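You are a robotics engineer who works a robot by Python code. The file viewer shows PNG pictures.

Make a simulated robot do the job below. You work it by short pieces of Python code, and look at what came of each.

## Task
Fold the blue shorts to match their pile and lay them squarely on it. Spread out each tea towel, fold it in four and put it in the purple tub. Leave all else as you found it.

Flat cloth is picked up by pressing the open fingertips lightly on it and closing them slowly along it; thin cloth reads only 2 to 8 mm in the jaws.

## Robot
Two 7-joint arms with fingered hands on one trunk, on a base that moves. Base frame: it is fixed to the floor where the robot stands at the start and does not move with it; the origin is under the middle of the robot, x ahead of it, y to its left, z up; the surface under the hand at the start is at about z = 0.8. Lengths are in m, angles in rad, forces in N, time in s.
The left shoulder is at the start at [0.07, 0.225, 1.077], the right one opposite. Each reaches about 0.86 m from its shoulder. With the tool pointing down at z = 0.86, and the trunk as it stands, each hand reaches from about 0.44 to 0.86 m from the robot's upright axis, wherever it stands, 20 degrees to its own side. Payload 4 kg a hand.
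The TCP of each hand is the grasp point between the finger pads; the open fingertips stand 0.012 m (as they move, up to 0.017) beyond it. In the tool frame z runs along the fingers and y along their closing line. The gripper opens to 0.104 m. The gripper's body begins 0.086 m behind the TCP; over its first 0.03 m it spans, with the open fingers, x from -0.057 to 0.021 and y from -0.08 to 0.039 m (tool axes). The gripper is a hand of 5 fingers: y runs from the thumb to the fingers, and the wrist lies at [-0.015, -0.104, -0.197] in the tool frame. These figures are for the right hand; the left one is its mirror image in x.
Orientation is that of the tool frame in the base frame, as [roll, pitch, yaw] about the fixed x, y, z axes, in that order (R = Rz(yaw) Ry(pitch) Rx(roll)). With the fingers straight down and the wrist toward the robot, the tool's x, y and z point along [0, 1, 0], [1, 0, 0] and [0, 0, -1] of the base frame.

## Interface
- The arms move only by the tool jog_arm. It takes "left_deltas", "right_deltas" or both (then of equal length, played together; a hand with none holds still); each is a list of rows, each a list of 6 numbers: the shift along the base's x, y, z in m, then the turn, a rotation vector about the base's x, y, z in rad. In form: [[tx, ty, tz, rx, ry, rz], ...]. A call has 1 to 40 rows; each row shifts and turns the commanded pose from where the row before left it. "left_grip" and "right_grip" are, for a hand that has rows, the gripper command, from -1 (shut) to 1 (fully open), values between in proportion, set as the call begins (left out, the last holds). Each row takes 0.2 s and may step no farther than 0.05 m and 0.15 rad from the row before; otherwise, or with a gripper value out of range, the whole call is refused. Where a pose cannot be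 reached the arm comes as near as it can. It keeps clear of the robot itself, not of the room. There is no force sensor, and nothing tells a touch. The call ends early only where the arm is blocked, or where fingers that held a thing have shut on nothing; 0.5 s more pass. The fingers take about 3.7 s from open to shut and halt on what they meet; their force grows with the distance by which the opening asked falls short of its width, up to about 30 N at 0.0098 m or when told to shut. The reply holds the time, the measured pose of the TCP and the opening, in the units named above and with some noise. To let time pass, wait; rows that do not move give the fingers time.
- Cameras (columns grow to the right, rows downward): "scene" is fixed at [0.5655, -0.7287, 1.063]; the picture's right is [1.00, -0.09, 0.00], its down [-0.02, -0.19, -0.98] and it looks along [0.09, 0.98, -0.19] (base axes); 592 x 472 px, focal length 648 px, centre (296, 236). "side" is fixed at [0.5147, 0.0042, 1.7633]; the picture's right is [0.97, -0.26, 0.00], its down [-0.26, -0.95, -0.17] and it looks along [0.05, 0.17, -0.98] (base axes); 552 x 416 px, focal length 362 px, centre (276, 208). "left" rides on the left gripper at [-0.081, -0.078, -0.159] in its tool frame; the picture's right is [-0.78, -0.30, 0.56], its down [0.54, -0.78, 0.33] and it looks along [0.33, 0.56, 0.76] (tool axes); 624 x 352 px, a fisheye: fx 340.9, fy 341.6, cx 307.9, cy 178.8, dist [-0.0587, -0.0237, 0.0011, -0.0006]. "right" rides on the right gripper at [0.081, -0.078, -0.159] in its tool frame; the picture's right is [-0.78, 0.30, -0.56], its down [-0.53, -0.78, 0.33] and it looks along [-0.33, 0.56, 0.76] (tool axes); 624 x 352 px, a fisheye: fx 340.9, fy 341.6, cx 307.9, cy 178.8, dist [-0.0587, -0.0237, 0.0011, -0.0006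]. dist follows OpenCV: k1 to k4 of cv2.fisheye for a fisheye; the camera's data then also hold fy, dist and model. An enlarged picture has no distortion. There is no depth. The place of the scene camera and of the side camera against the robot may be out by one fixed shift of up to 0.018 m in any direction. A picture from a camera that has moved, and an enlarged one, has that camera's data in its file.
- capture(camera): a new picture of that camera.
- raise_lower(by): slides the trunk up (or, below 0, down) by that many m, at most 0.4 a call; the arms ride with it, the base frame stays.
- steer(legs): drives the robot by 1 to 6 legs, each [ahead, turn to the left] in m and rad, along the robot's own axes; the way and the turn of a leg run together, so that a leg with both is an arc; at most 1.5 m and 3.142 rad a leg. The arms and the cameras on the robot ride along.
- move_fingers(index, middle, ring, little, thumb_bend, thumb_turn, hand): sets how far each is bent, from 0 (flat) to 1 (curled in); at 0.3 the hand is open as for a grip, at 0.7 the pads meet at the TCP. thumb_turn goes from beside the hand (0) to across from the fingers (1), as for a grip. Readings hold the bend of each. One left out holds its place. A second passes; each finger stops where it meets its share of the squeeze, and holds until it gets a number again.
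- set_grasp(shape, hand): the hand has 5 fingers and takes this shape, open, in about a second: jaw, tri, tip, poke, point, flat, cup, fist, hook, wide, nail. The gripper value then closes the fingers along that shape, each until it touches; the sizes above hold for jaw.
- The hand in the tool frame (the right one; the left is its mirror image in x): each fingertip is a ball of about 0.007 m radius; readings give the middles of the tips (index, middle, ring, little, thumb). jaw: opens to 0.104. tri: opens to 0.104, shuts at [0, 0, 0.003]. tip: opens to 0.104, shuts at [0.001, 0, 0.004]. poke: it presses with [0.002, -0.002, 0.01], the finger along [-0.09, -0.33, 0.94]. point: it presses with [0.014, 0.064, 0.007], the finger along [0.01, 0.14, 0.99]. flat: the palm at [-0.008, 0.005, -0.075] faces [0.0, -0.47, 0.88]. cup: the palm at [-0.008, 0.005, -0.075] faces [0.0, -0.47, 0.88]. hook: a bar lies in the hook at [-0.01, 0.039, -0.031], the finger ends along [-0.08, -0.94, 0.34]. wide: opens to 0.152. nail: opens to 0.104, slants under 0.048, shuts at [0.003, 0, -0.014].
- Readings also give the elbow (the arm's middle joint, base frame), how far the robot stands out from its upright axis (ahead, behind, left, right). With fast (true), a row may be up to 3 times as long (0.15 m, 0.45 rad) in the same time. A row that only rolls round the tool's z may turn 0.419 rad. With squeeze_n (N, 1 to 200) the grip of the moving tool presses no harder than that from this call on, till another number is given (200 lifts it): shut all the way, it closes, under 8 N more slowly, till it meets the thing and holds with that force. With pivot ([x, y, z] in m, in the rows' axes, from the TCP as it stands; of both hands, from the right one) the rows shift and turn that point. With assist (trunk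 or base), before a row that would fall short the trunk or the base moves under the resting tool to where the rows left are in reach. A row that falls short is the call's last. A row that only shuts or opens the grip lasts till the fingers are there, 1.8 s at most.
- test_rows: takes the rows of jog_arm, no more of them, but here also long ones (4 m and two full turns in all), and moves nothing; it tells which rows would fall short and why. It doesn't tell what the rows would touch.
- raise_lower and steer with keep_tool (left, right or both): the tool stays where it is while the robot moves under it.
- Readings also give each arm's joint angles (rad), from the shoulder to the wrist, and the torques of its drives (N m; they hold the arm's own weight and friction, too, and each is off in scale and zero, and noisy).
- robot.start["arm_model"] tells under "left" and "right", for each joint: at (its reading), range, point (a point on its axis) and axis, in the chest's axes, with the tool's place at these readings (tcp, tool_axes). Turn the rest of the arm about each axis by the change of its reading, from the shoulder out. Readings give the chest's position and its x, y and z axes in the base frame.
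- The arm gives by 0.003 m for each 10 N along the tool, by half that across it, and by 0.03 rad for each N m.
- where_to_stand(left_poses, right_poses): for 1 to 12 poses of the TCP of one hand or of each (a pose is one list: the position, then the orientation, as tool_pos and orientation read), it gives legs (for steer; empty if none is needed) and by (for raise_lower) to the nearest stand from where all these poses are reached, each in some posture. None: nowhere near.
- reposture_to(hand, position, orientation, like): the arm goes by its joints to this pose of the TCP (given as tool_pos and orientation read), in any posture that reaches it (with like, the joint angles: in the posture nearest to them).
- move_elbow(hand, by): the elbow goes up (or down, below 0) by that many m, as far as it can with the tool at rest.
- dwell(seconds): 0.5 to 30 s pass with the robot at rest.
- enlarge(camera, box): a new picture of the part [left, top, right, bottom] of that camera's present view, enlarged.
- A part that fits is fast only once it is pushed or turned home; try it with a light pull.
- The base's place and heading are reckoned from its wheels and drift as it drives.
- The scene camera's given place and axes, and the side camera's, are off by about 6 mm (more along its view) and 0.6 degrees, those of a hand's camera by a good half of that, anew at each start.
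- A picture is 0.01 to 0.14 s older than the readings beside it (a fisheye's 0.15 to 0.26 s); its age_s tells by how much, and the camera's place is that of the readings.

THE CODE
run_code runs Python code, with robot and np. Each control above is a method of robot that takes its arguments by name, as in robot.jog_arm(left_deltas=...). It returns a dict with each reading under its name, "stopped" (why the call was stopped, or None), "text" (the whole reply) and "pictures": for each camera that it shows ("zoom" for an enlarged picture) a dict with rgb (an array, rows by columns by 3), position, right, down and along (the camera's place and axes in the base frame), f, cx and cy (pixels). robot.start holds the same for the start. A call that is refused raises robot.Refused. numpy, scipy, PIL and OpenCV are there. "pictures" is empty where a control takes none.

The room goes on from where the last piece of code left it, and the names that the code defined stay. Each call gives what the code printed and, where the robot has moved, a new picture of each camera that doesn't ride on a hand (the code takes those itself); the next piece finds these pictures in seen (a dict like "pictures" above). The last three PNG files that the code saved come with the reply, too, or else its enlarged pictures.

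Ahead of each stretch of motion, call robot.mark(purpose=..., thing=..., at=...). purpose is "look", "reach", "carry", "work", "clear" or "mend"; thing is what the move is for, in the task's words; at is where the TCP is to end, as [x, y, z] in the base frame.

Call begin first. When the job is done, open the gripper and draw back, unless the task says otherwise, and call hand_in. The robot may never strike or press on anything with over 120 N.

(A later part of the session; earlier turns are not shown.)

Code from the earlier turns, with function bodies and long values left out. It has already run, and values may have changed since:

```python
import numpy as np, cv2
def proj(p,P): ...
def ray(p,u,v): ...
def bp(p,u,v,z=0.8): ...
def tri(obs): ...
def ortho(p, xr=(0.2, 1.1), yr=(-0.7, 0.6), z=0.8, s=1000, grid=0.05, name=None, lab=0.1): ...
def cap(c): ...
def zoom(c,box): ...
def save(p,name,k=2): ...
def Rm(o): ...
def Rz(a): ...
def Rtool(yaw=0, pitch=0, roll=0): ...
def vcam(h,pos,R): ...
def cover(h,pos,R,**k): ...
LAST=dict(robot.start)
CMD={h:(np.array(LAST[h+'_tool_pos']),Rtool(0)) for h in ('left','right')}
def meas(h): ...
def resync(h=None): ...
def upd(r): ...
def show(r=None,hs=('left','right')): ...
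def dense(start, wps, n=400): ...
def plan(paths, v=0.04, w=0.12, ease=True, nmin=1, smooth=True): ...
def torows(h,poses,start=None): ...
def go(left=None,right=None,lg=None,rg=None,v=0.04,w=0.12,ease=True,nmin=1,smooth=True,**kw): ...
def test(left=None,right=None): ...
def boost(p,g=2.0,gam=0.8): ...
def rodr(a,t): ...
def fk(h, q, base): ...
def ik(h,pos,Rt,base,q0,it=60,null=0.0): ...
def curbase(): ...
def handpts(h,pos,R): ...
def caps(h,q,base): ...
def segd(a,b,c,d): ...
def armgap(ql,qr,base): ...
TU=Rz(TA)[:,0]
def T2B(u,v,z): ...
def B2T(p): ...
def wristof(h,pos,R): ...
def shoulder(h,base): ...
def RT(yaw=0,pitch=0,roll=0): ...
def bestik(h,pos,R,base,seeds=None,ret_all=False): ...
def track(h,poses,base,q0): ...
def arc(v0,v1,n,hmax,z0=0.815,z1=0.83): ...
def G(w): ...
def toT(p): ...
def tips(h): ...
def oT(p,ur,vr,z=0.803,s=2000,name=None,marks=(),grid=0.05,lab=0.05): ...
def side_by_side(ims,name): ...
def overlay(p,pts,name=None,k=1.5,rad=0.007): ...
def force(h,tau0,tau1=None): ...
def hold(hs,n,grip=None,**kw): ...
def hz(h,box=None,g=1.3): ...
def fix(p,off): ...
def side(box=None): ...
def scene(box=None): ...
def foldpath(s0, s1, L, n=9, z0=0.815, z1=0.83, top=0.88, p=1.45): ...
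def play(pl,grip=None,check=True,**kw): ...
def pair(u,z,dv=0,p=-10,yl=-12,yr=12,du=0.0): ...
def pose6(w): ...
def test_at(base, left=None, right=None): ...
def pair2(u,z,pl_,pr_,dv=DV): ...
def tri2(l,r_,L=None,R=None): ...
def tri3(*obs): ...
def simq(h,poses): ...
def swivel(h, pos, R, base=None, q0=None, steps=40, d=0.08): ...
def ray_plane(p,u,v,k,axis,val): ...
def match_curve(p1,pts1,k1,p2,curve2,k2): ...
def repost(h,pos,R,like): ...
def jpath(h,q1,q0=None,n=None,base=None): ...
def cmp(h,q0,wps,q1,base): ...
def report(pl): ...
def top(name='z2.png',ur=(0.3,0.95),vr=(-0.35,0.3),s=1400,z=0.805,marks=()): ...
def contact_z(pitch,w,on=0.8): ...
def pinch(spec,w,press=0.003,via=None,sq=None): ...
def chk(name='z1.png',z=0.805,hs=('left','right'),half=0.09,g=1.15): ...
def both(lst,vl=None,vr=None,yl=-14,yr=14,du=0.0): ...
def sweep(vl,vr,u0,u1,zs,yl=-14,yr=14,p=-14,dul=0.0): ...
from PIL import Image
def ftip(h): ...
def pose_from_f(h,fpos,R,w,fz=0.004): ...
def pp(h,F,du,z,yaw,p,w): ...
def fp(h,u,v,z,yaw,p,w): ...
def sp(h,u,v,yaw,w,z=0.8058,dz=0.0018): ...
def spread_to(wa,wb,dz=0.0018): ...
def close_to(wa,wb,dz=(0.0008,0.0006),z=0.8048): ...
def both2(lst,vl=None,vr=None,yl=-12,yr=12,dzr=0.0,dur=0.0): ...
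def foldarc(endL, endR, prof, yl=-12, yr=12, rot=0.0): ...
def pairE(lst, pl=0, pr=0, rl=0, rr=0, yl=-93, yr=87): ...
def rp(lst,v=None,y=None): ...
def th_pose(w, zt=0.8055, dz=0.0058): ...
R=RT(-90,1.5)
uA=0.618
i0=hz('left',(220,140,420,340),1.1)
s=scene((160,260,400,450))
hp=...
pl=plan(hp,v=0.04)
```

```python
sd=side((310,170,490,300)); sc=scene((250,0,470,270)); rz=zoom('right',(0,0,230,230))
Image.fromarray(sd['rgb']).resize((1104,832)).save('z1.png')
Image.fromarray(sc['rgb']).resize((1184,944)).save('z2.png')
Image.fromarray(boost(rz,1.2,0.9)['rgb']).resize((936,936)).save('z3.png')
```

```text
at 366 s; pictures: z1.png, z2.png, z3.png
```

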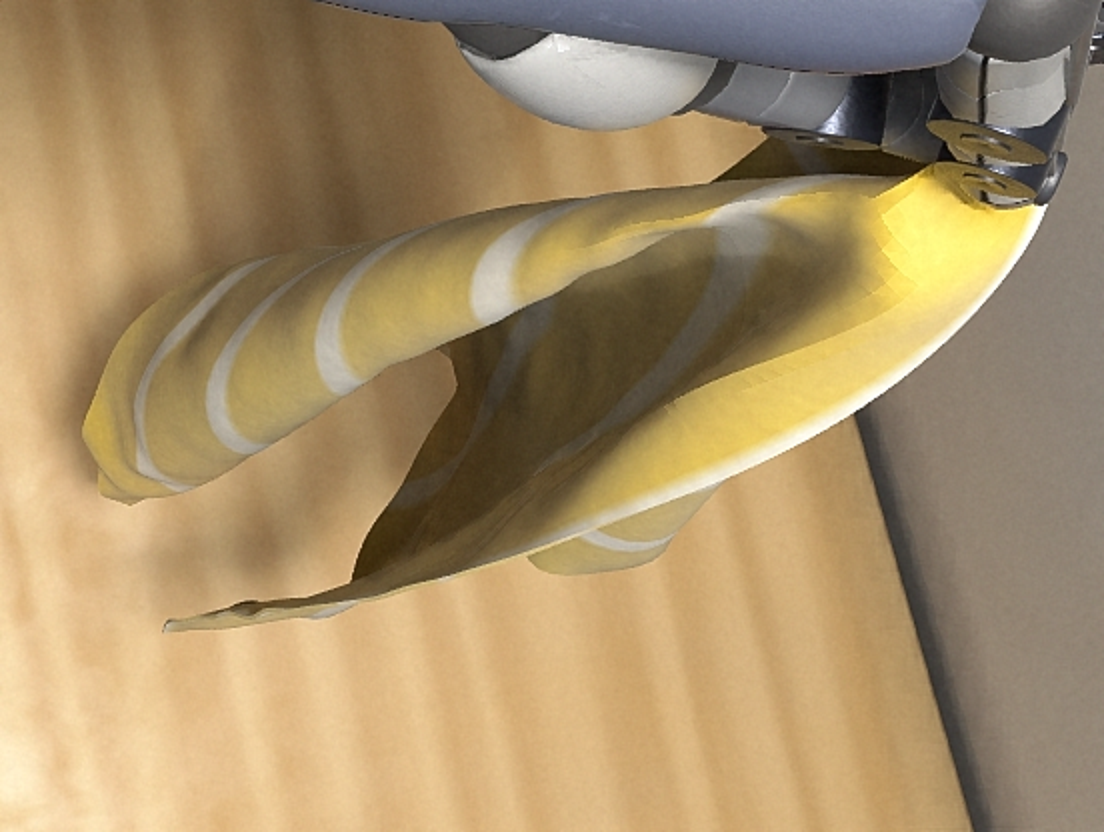

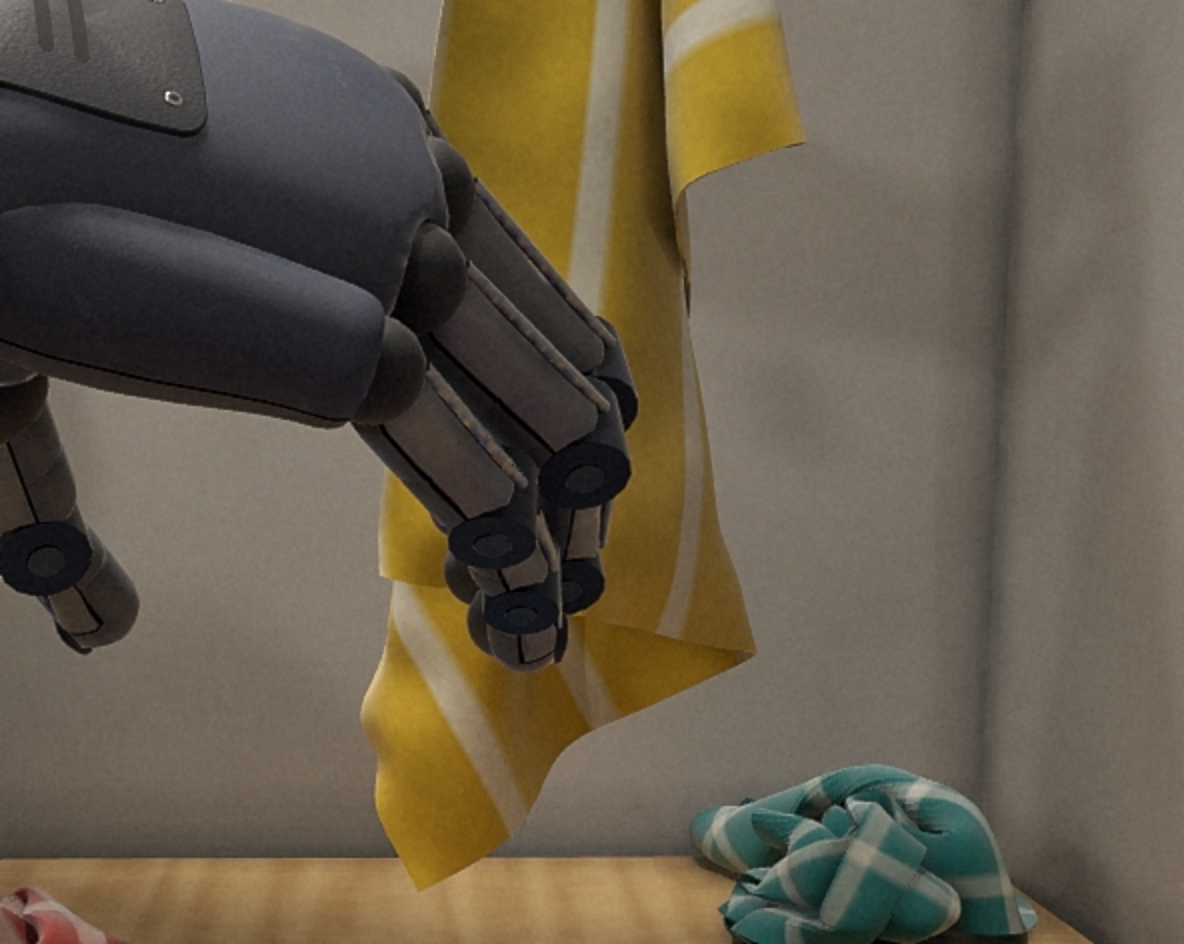

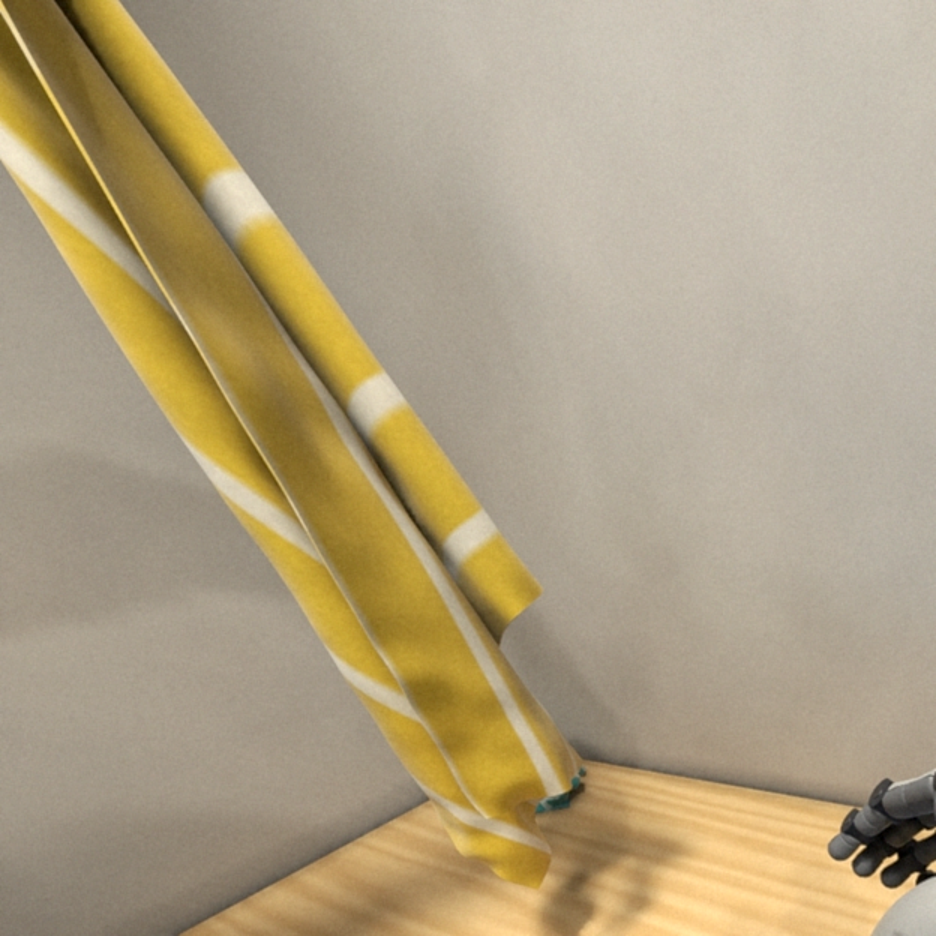

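```python
B_=tri3((sd,165,628,2),(sc,381,576,2)); print('B',B_)
print('B 3 cams',tri3((sd,165,628,2),(sc,381,576,2),(rz,480,820,1.5)))
print('stripe end at bottom edge',tri3((sd,335,610,2),(rz,555,793,1.5)))
print('lobe far',tri3((sd,452,385,2),(sc,755,655,2)))
print('diag corner',tri3((sd,130,503,2),(sc,420,890,2),(rz,540,888,1.5)))
print('short corner',tri3((sc,803,143,2),(rz,542,592,1.5)))
Bp=B_[0]
for ya,ro,pi in [(-85,75,0),(-70,75,0),(-70,60,0),(-60,70,0)]:
    Rg=RT(ya,pi,ro); tg=T2B(Bp[0]+0.022,Bp[1],Bp[2]+0.022); pre=tg-Rg[:,2]*0.06
    rp_={'right':[(T2B(0.58,-0.13,1.04),RT(ya/2,8,(42+ro)/2)),(pre,Rg),(tg,Rg)]}
    report(plan(rp_))
```

```text
B (array([0.626, 0.02 , 1.003]), array([0.0016, 0.0016]))
B 3 cams (array([0.624, 0.022, 1.004]), array([0.002 , 0.0041, 0.0049]))
stripe end at bottom edge (array([0.68 , 0.015, 0.995]), array([0.0044, 0.0044]))
lobe far (array([0.755, 0.081, 0.969]), array([0.0042, 0.0042]))
diag corner (array([0.641, 0.067, 0.891]), array([0.0008, 0.0018, 0.0014]))
short corner (array([0.757, 0.024, 1.134]), array([0.0014, 0.0014]))
right 16 rows; ikerr 0.0298 elbow end [ 0.38 -0.23  1.07] minz 1.0 max v -0.23 wrist minz 1.07 q end [ 0.73 -0.4  -1.4   1.11 -0.7  -1.93  3.  ] margin [1.64 0.   1.13 0.19 1.86 0.   0.  ] max step 0.19
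right 14 rows; ikerr 0.0002 elbow end [ 0.34 -0.24  1.03] minz 0.99 max v -0.24 wrist minz 1.06 q end [ 0.55 -0.37 -1.24  1.22 -0.96 -1.64  2.84] margin [1.62 0.03 1.23 0.21 1.85 0.24 0.17] max step 0.19
right 13 rows; ikerr 0.0002 elbow end [ 0.37 -0.24  1.06] minz 1.02 max v -0.24 wrist minz 1.11 q end [ 0.68 -0.38 -1.24  1.26 -0.65 -1.8   2.65] margin [1.79 0.02 1.23 0.2  2.17 0.04 0.35] max step 0.23
right 12 rows; ikerr 0.0002 elbow end [ 0.35 -0.28  1.02] minz 1.0 max v -0.28 wrist minz 1.08 q end [ 0.58 -0.25 -1.26  1.41 -0.79 -1.57  2.68] margin [1.67 0.15 1.25 0.21 2.03 0.31 0.32] max step 0.21
at 366 s; pictures: none, as the robot has not moved
```

```python
Rg=RT(-62,0,70); tg=T2B(0.645,0.019,1.023); pre=tg-TU*0.055
rp_={'right':[(T2B(0.575,-0.12,1.04),RT(-33,7,56)),(pre,Rg)]}
pl=plan(rp_,v=0.035); report(pl)
robot.mark(purpose='reach',thing='yellow tea towel',at=[float(x) for x in tg])
play(pl,{'right':G(0.055)}); show(hs=('right',))
rz=zoom('right',(150,80,420,350)); sd=side((290,200,430,310)); sc=scene((200,80,420,260))
side_by_side([overlay(boost(rz,1.3,0.9),[T2B(0.625,0.021,1.003),tg],k=1.2,rad=0.003),overlay(sd,[T2B(0.625,0.021,1.003),tg],k=1.4,rad=0.003)],'z1.png')
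overlay(sc,[T2B(0.625,0.021,1.003),tg],'z2.png',k=1.5,rad=0.003)
```

```text
right 11 rows; ikerr 0.0002 elbow end [ 0.33 -0.28  1.01] minz 1.0 max v -0.28 wrist minz 1.08 q end [ 0.5  -0.25 -1.35  1.51 -0.87 -1.72  2.69] margin [1.66 0.15 1.21 0.2  2.   0.29 0.32] max step 0.21
t 369.8 stopped: None base [0.0964, -0.1605, -0.067] chest z 1.2845
  right [ 0.5892 -0.0152  1.0223] err [-0.9  1.9 -0.7] 0.2deg w 0.0538 q [0.749, -0.232, -1.569, 1.504, -0.564, -1.89, 2.889] elb [0.373, -0.309, 1.053]
at 371 s; pictures: scene, side, z1.png, z2.png
```

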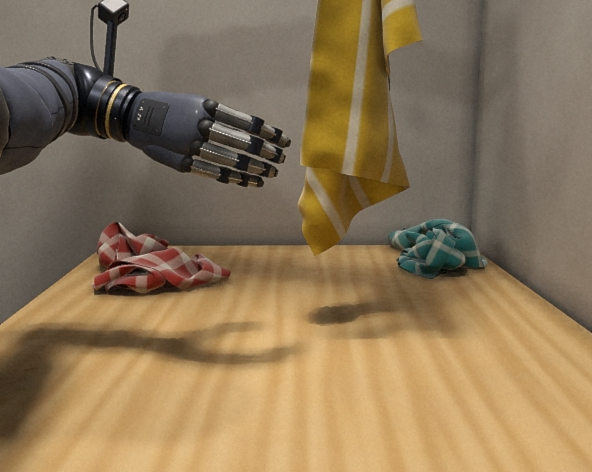

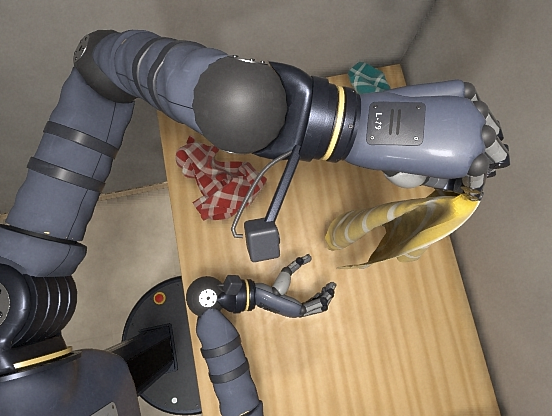

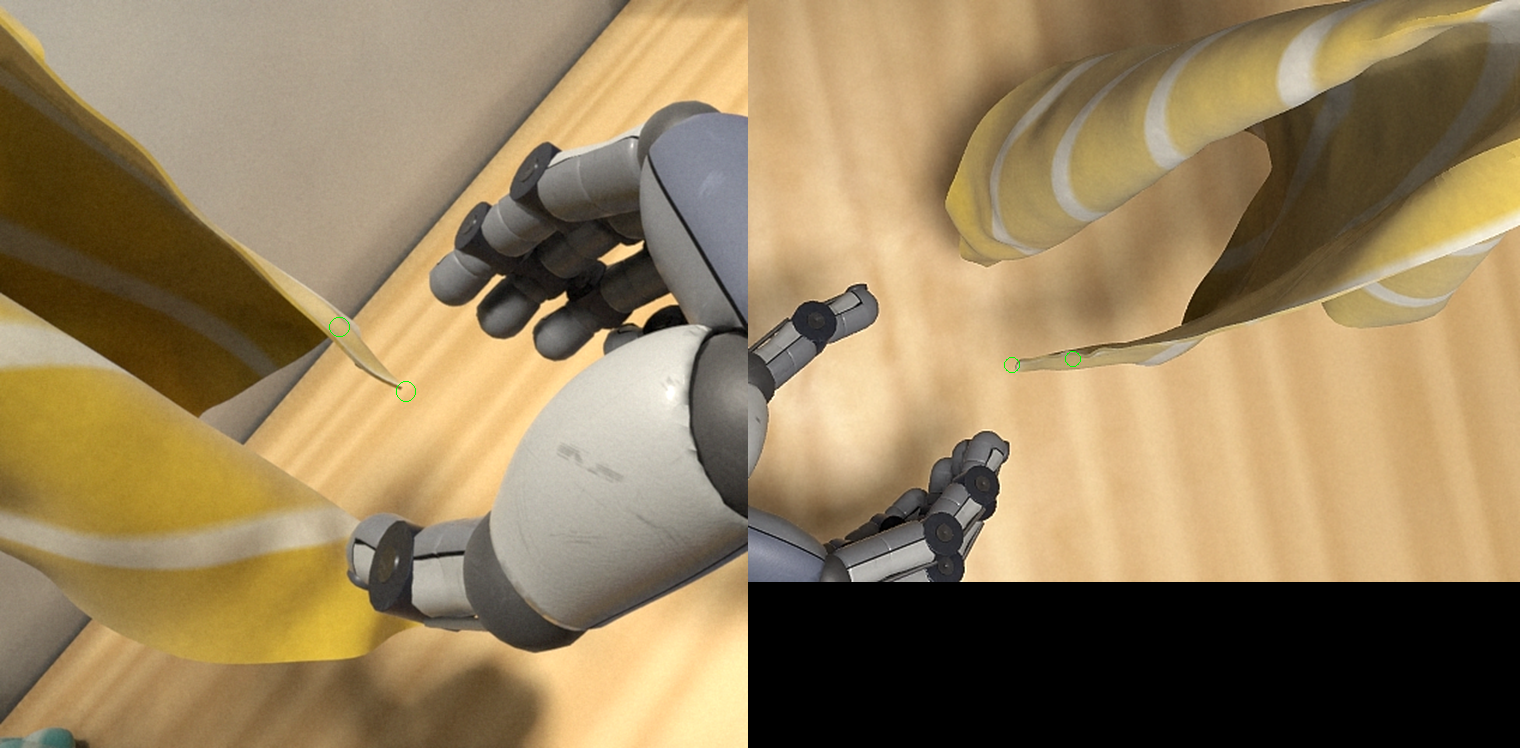

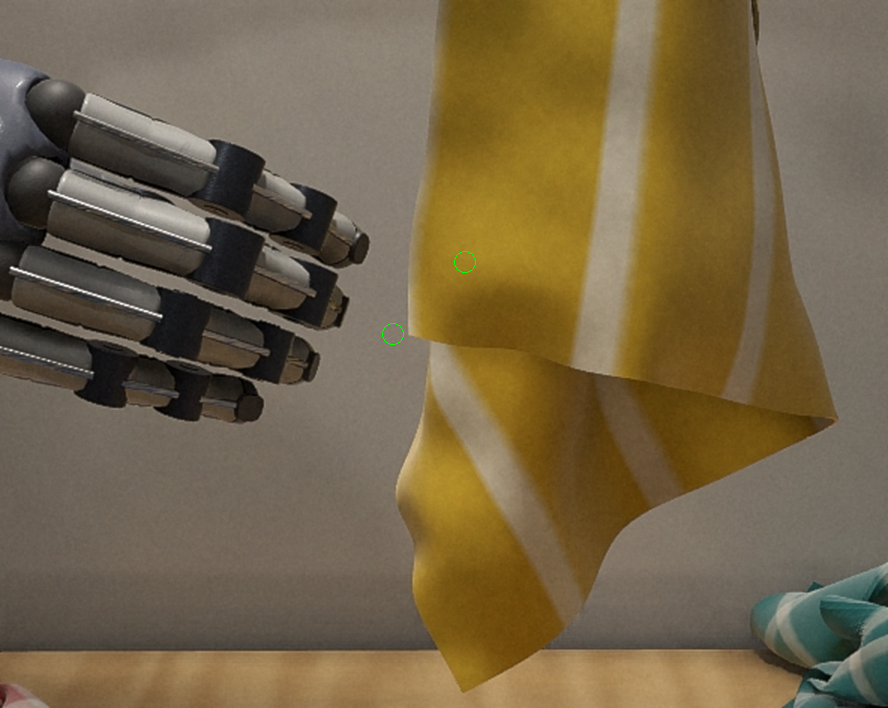

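```python
tg=T2B(0.649,0.017,1.022)
go(right=[(tg,Rg)],v=0.02,rg=G(0.04))
hold(['right'],1,{'right':-1},squeeze_n=18)
print(np.round(LAST['right_fingertips'],4).tolist()); show(hs=('right',))
sc=scene((240,90,420,240)); side_by_side([hz('right',(194,130,414,350),1.3),overlay(sc,[],k=1.3)],'z1.png')
```

```text
[[0.0052, 0.003, 0.004], [-0.0099, 0.0022, 0.0054], [-0.0286, 0.0008, 0.0003], [-0.0435, 0.0007, -0.012], [-0.0006, -0.0104, 0.0043]]
t 374.0 stopped: None base [0.0964, -0.1605, -0.067] chest z 1.2849
  right [ 0.6484 -0.0211  1.0211] err [-0.4  1.6 -0.9] 0.1deg w 0.0 q [0.759, -0.227, -1.447, 1.377, -0.574, -1.712, 2.854] elb [0.378, -0.311, 1.057]
at 375 s; pictures: scene, side, z1.png
```

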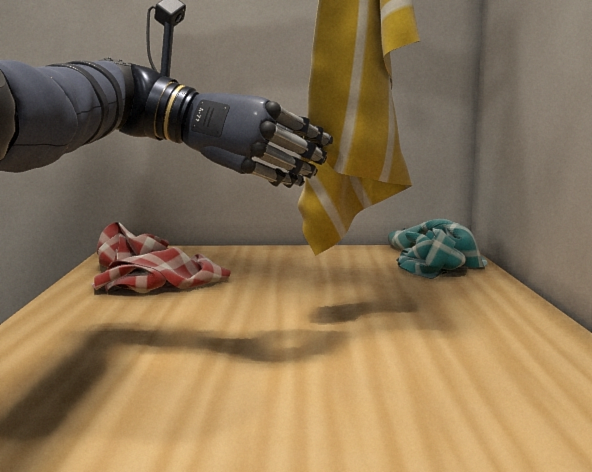

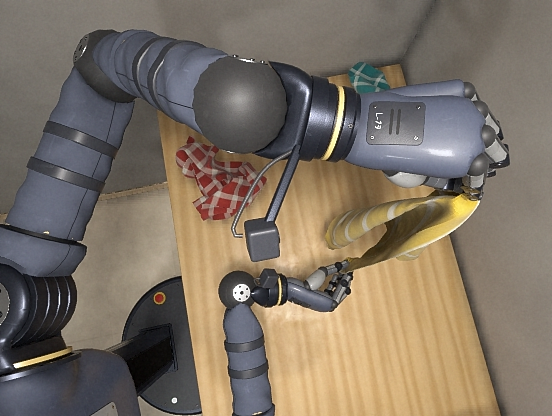

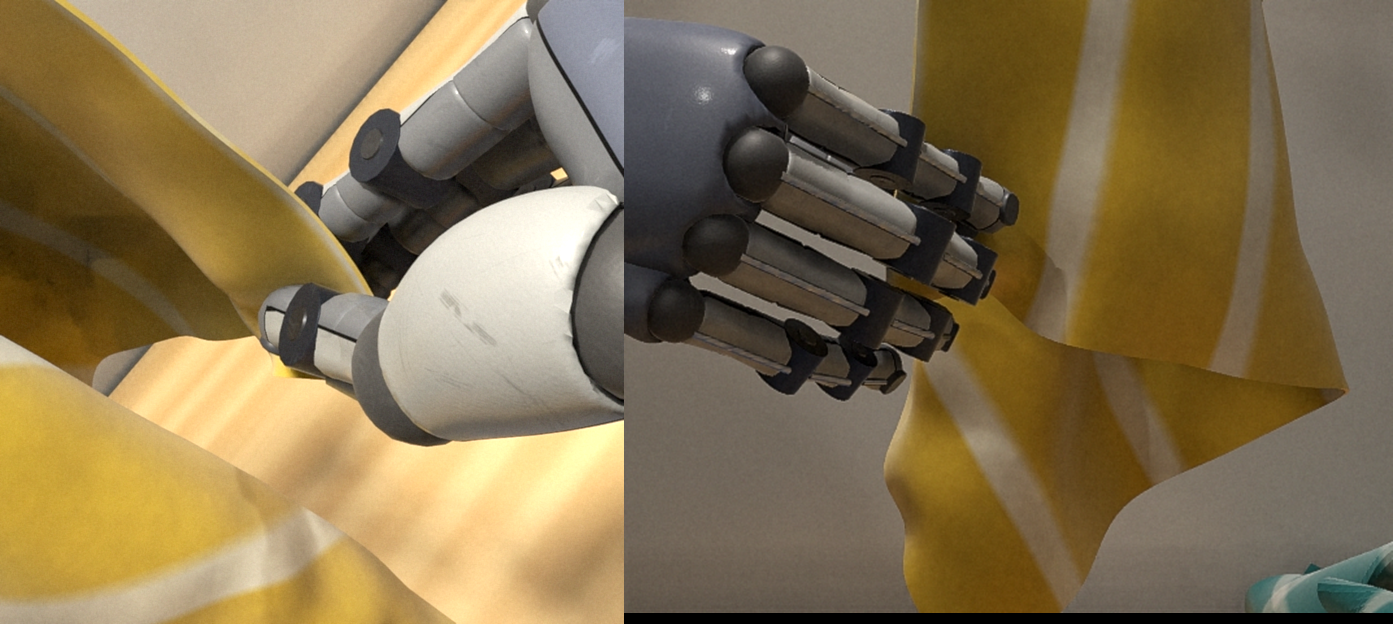

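```python
sp_={'left':[(T2B(0.725,0.105,1.39),RT(-18,41)),(T2B(0.765,0.128,1.28),RT(-14,32)),(T2B(0.79,0.135,1.19),RT(-12,26))],
     'right':[(T2B(0.685,-0.13,1.085),RT(-32,12,50)),(T2B(0.755,-0.245,1.16),RT(-3,22,18)),(T2B(0.79,-0.278,1.19),RT(8,26,0))]}
pl=plan(sp_,v=0.03,w=0.11); report(pl)
robot.mark(purpose='work',thing='yellow tea towel',at=[float(x) for x in sp_['right'][-1][0]])
play(pl); show()
side_by_side([overlay(boost(cap('left'),1.1,1.0),[],k=1.0),overlay(boost(cap('right'),1.1,1.0),[],k=1.0)],'z1.png')
sc=scene((380,0,592,400)); Image.fromarray(sc['rgb']).resize((1184,944)).save('z2.png')
```

```text
left 16 rows; ikerr 0.0003 elbow end [0.36 0.34 1.25] minz 1.25 max v 0.36 wrist minz 1.32 q end [ 1.33  1.04 -1.13  1.68  0.97 -0.81  0.55] margin [1.34 1.44 1.43 0.61 1.72 1.05 2.43] max step 0.03
right 16 rows; ikerr 0.0001 elbow end [ 0.44 -0.57  1.28] minz 1.06 max v -0.31 wrist minz 1.08 q end [ 1.56  0.69 -1.44  1.74  0.64 -1.06  1.11] margin [1.41 0.25 1.12 0.5  2.22 0.3  0.22] max step 0.16
span [0.383 0.413] gap 0.214
t 379.1 stopped: None base [0.0964, -0.1605, -0.067] chest z 1.2865
  left [0.7977 0.0876 1.19  ] err [0.9 1.1 0. ] 0.3deg w 0.0 q [1.312, 1.033, -1.114, 1.682, 0.96, -0.813, 0.548] elb [0.379, 0.321, 1.248]
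  right [ 0.7709 -0.3248  1.1898] err [-0.7  0.9 -0.2] 0.4deg w 0.0 q [1.557, 0.688, -1.447, 1.744, 0.637, -1.058, 1.129] elb [0.406, -0.601, 1.285]
at 380 s; pictures: scene, side, z1.png, z2.png
```

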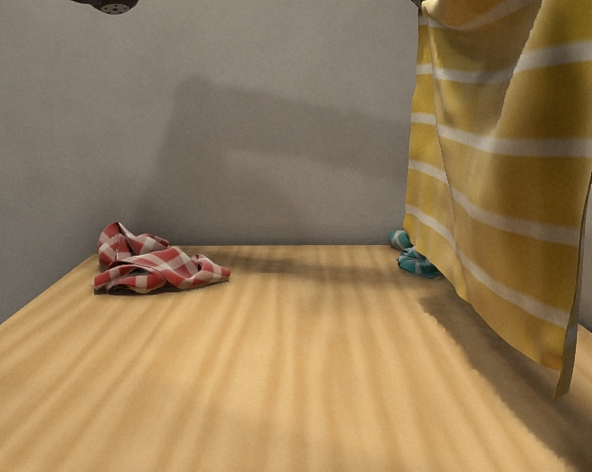

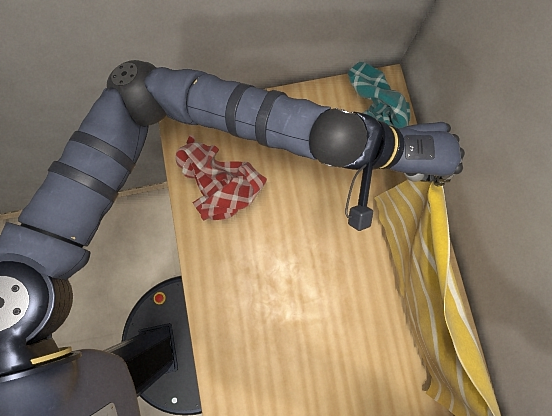

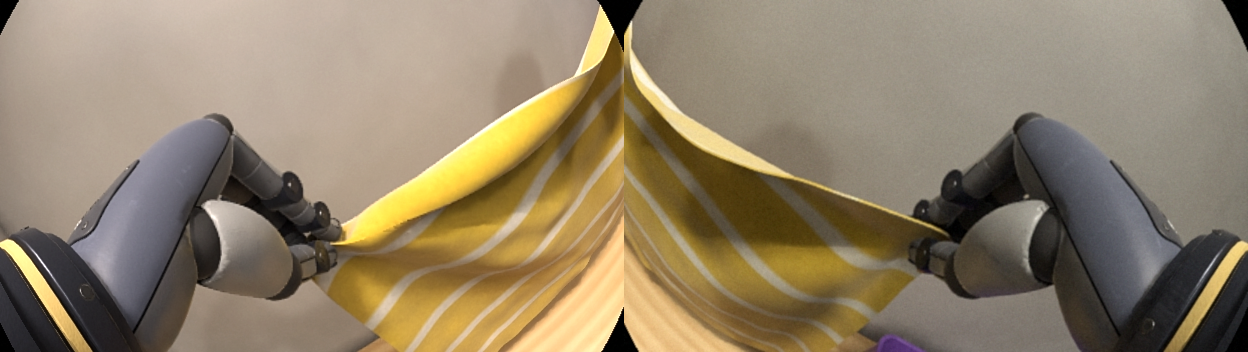

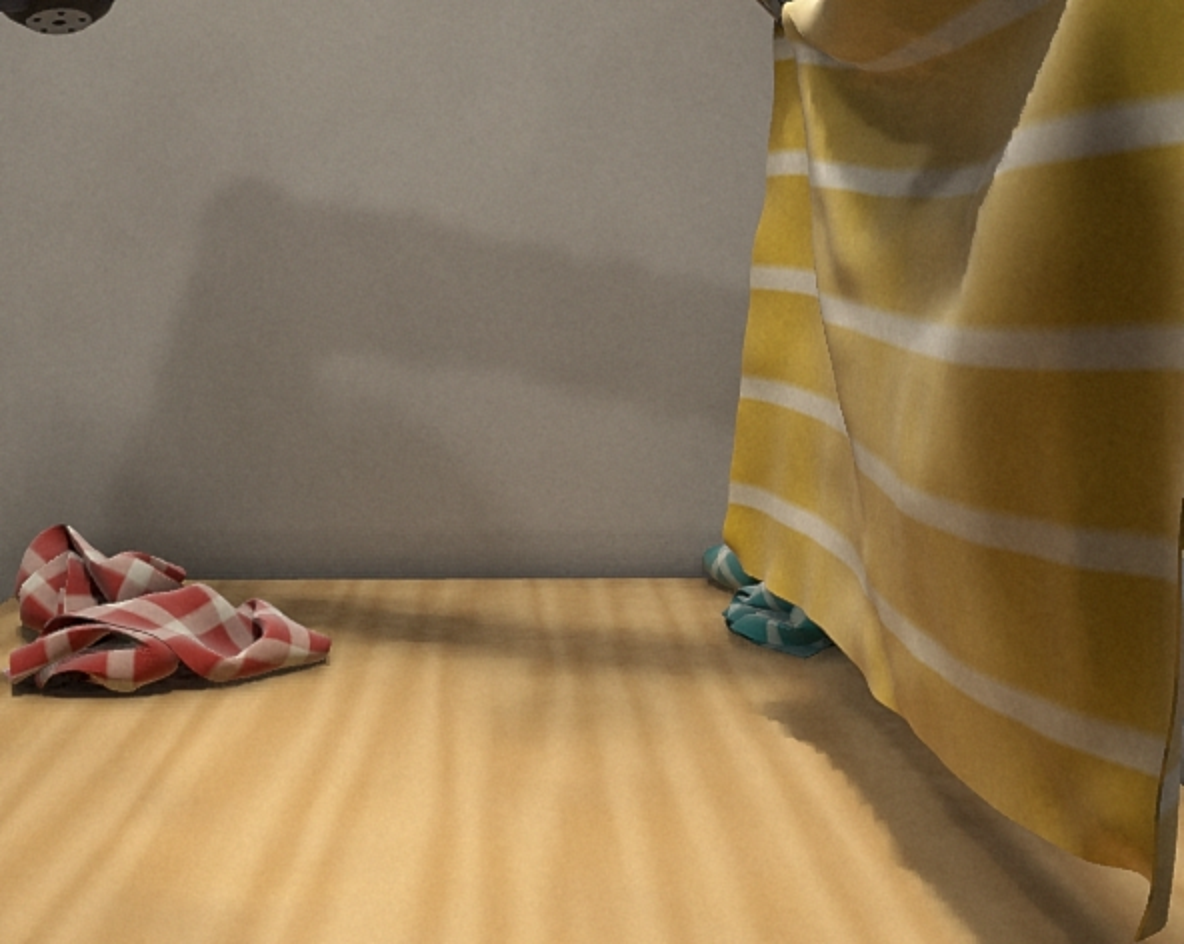

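```python
sd=side((360,160,520,416)); sc=scene(); lc=cap('left'); rc=cap('right')
pl_,pr_=meas('left')[0],meas('right')[0]
def cat(sag,du=0.0): return [pl_+(pr_-pl_)*t+np.array([0,0,-1])*4*sag*t*(1-t)+TU*4*du*t*(1-t) for t in np.linspace(0,1,13)]
side_by_side([overlay(lc,cat(0.0)+cat(0.05),k=1.2,rad=0.002),overlay(rc,cat(0.0)+cat(0.05),k=1.2,rad=0.002)],'z1.png')
overlay(sd,cat(0.0)+cat(0.05),'z2.png',k=2,rad=0.002)
print(ray_plane(sc,404,224,1,1,0.15),ray_plane(sc,556,398,1,1,-0.29),ray_plane(sc,468,301,1,0,0.785),ray_plane(sc,520,350,1,0,0.785))
```

```text
[0.77112878 0.15       0.91339545] [ 0.7922526  -0.29        0.87080998] [ 0.785      -0.10450143  0.88341774] [ 0.785      -0.24002018  0.88606337]
at 382 s; pictures: z1.png, z2.png
```

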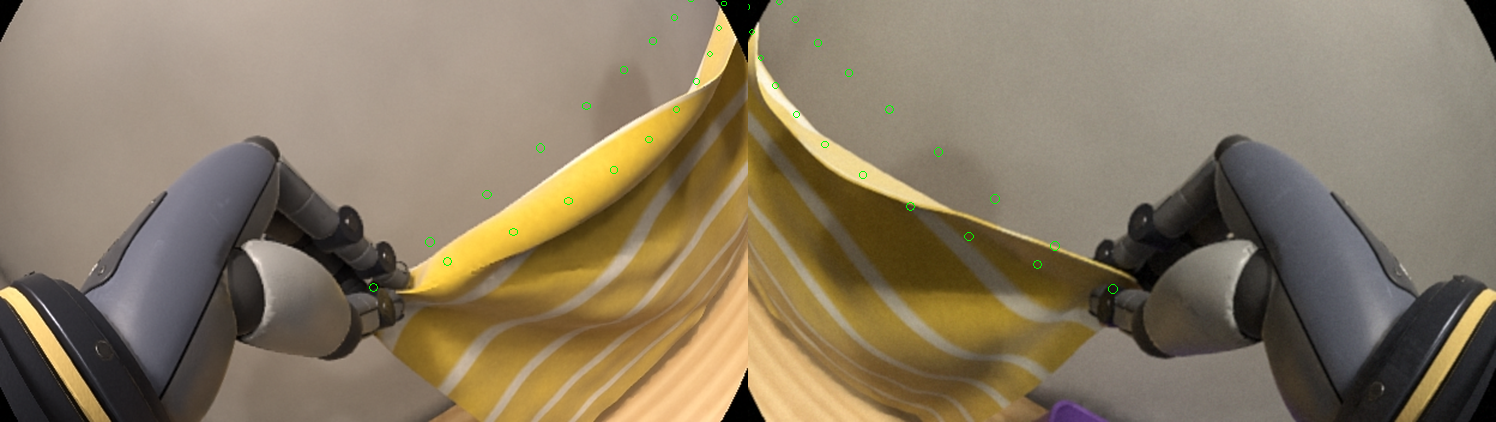

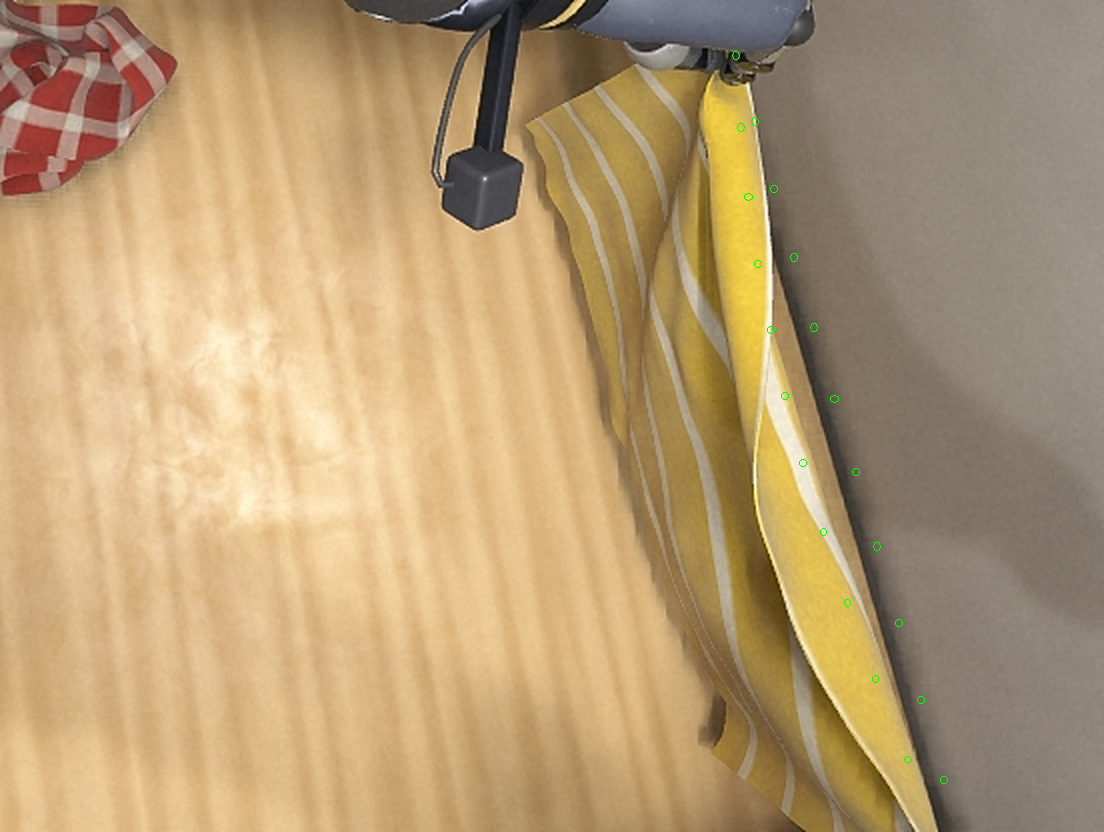

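```python
VL,VR=0.145,-0.287
go(left=[(T2B(0.80,VL,1.160),RT(-10,26))],right=[(T2B(0.80,VR,1.178),RT(8,26))],v=0.008); show()
sd=side((360,160,520,416)); sc=scene(); lc=cap('left'); rc=cap('right')
pl_,pr_=meas('left')[0],meas('right')[0]
side_by_side([overlay(lc,cat(0.0)+cat(0.05),k=1.2,rad=0.002),overlay(rc,cat(0.0)+cat(0.05),k=1.2,rad=0.002)],'z1.png')
overlay(sd,cat(0.0),'z2.png',k=2,rad=0.002); overlay(sc,[],'z3.png',k=2)
```

```text
t 384.3 stopped: None base [0.0964, -0.1605, -0.067] chest z 1.2865
  left [0.8079 0.0979 1.1601] err [0.5 2.  0.1] 0.4deg w 0.0 q [1.251, 1.026, -1.119, 1.646, 0.899, -0.756, 0.581] elb [0.378, 0.32, 1.236]
  right [ 0.7804 -0.3337  1.1775] err [-0.6  1.6 -0.5] 0.3deg w 0.0 q [1.534, 0.691, -1.452, 1.709, 0.621, -1.019, 1.11] elb [0.406, -0.601, 1.279]
at 385 s; pictures: scene, side, z1.png, z2.png, z3.png
```

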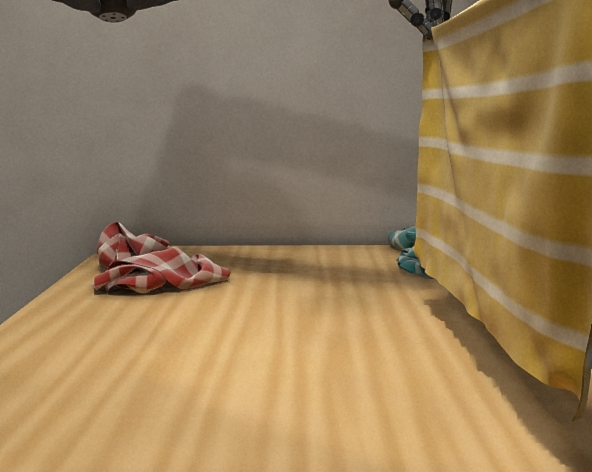

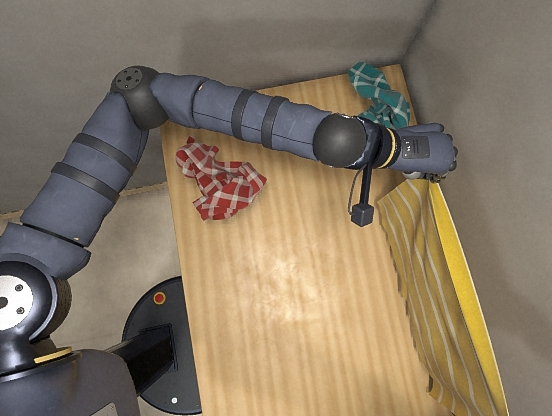

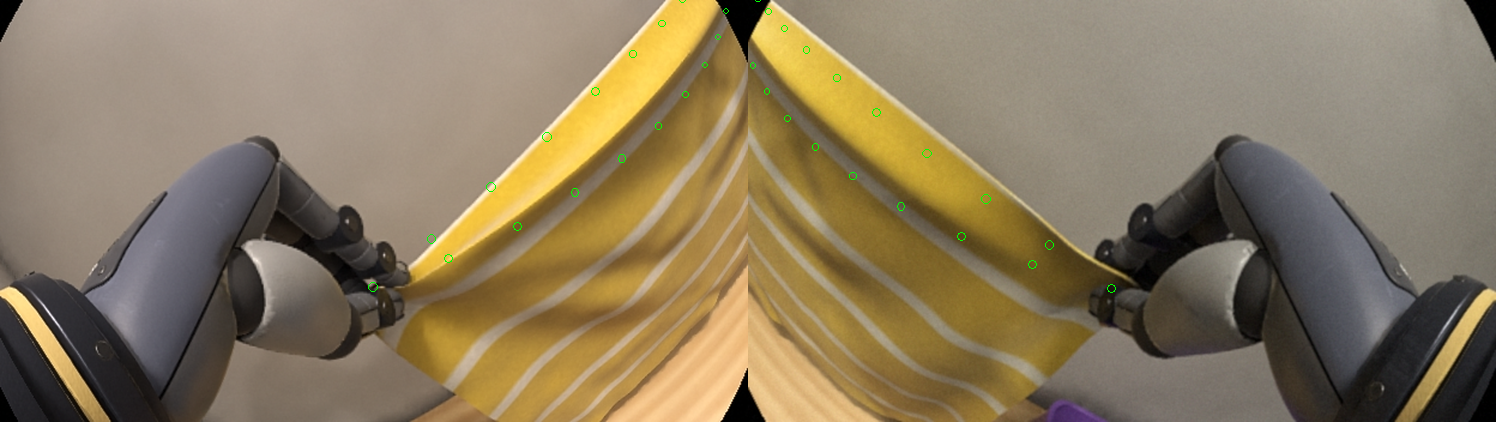

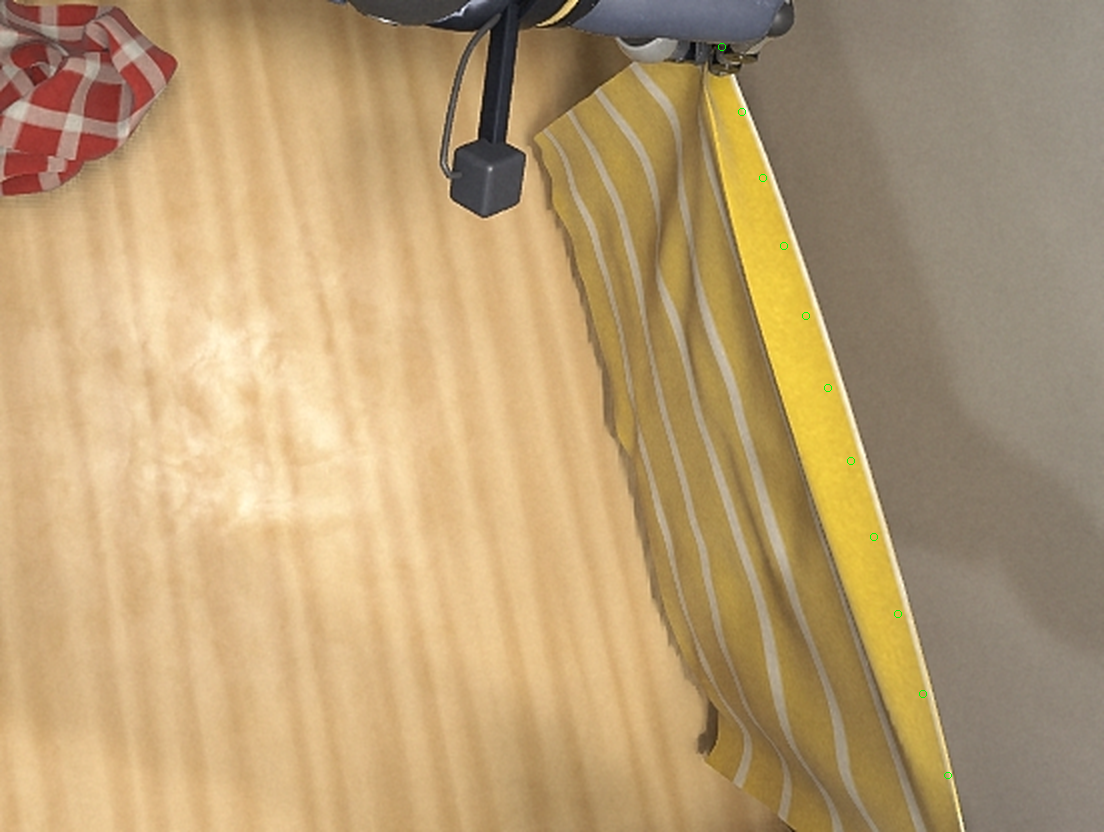

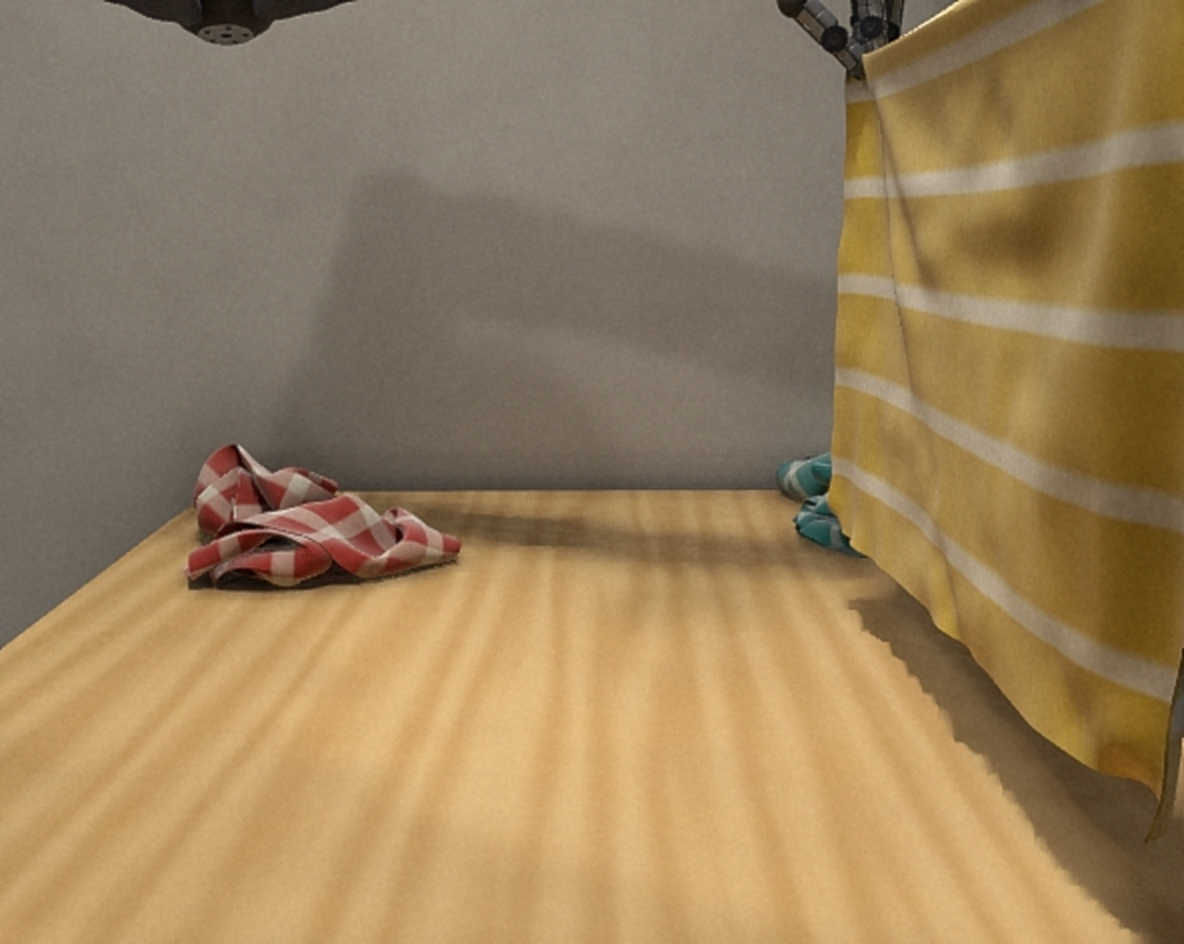

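```python
VL,VR=0.140,-0.291
def bothM(lst,yl=-10,yr=8):
    # (u,z,pitch, left du, left dz)
    return {'left':[(T2B(u+du,VL,z+dz),RT(yl,p)) for u,z,p,du,dz in lst],'right':[(T2B(u,VR,z),RT(yr,p)) for u,z,p,du,dz in lst]}
m1=bothM([(0.82,1.152,26,0,-0.023),(0.83,1.132,26,0,-0.026)])
m2=bothM([(0.79,1.114,25,0,-0.026),(0.745,1.096,23,0,-0.026),(0.66,1.03,18,0.004,-0.022),(0.56,0.935,10,0.012,-0.015),(0.48,0.868,4,0.022,-0.007),(0.445,0.845,2,0.026,-0.003)])
p1=plan(m1,v=0.015); report(p1); report(plan({h:m1[h]+m2[h] for h in m1},v=0.025))
robot.mark(purpose='work',thing='yellow tea towel',at=[float(x) for x in m2['right'][-1][0]])
play(p1); play(plan(m2,v=0.025)); show()
top('z1.png',ur=(0.35,0.82),vr=(-0.36,0.24),s=1700)
```

```text
left 6 rows; ikerr 0.0003 elbow end [0.38 0.32 1.21] minz 1.21 max v 0.34 wrist minz 1.24 q end [ 1.18  0.93 -1.15  1.51  0.81 -0.65  0.59] margin [1.72 1.33 1.42 0.88 1.98 1.25 2.41] max step 0.03
right 6 rows; ikerr 0.0002 elbow end [ 0.45 -0.56  1.26] minz 1.26 max v -0.56 wrist minz 1.26 q end [ 1.46  0.65 -1.48  1.57  0.56 -0.89  1.11] margin [1.44 1.05 1.09 0.82 2.24 1.01 1.89] max step 0.03
span [0.432 0.432] gap 0.26
left 23 rows; ikerr 0.0001 elbow end [0.22 0.39 1.21] minz 1.21 max v 0.39 wrist minz 1.04 q end [ 0.41  1.36 -1.31  2.19 -0.01 -0.72  1.39] margin [1.56 1.21 1.25 0.33 1.99 1.26 1.61] max step 0.09
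right 23 rows; ikerr 0.0002 elbow end [ 0.34 -0.62  1.13] minz 1.13 max v -0.56 wrist minz 1.04 q end [ 0.81  0.87 -1.83  2.29 -0.08 -1.33  1.64] margin [1.45 1.05 0.74 0.22 2.25 0.68 1.36] max step 0.09
span [0.431 0.432] gap 0.242
t 391.7 stopped: None base [0.0964, -0.1605, -0.067] chest z 1.2846
  left [0.4791 0.1133 0.8428] err [0.4 2.3 0.8] 0.2deg w 0.0 q [0.424, 1.367, -1.33, 2.194, -0.016, -0.714, 1.398] elb [0.241, 0.375, 1.208]
  right [ 0.4256 -0.3157  0.8447] err [-0.8  1.9 -0.3] 0.4deg w 0.0 q [0.812, 0.859, -1.834, 2.295, -0.086, -1.349, 1.646] elb [0.3, -0.637, 1.122]
at 392 s; pictures: scene, side, z1.png
```

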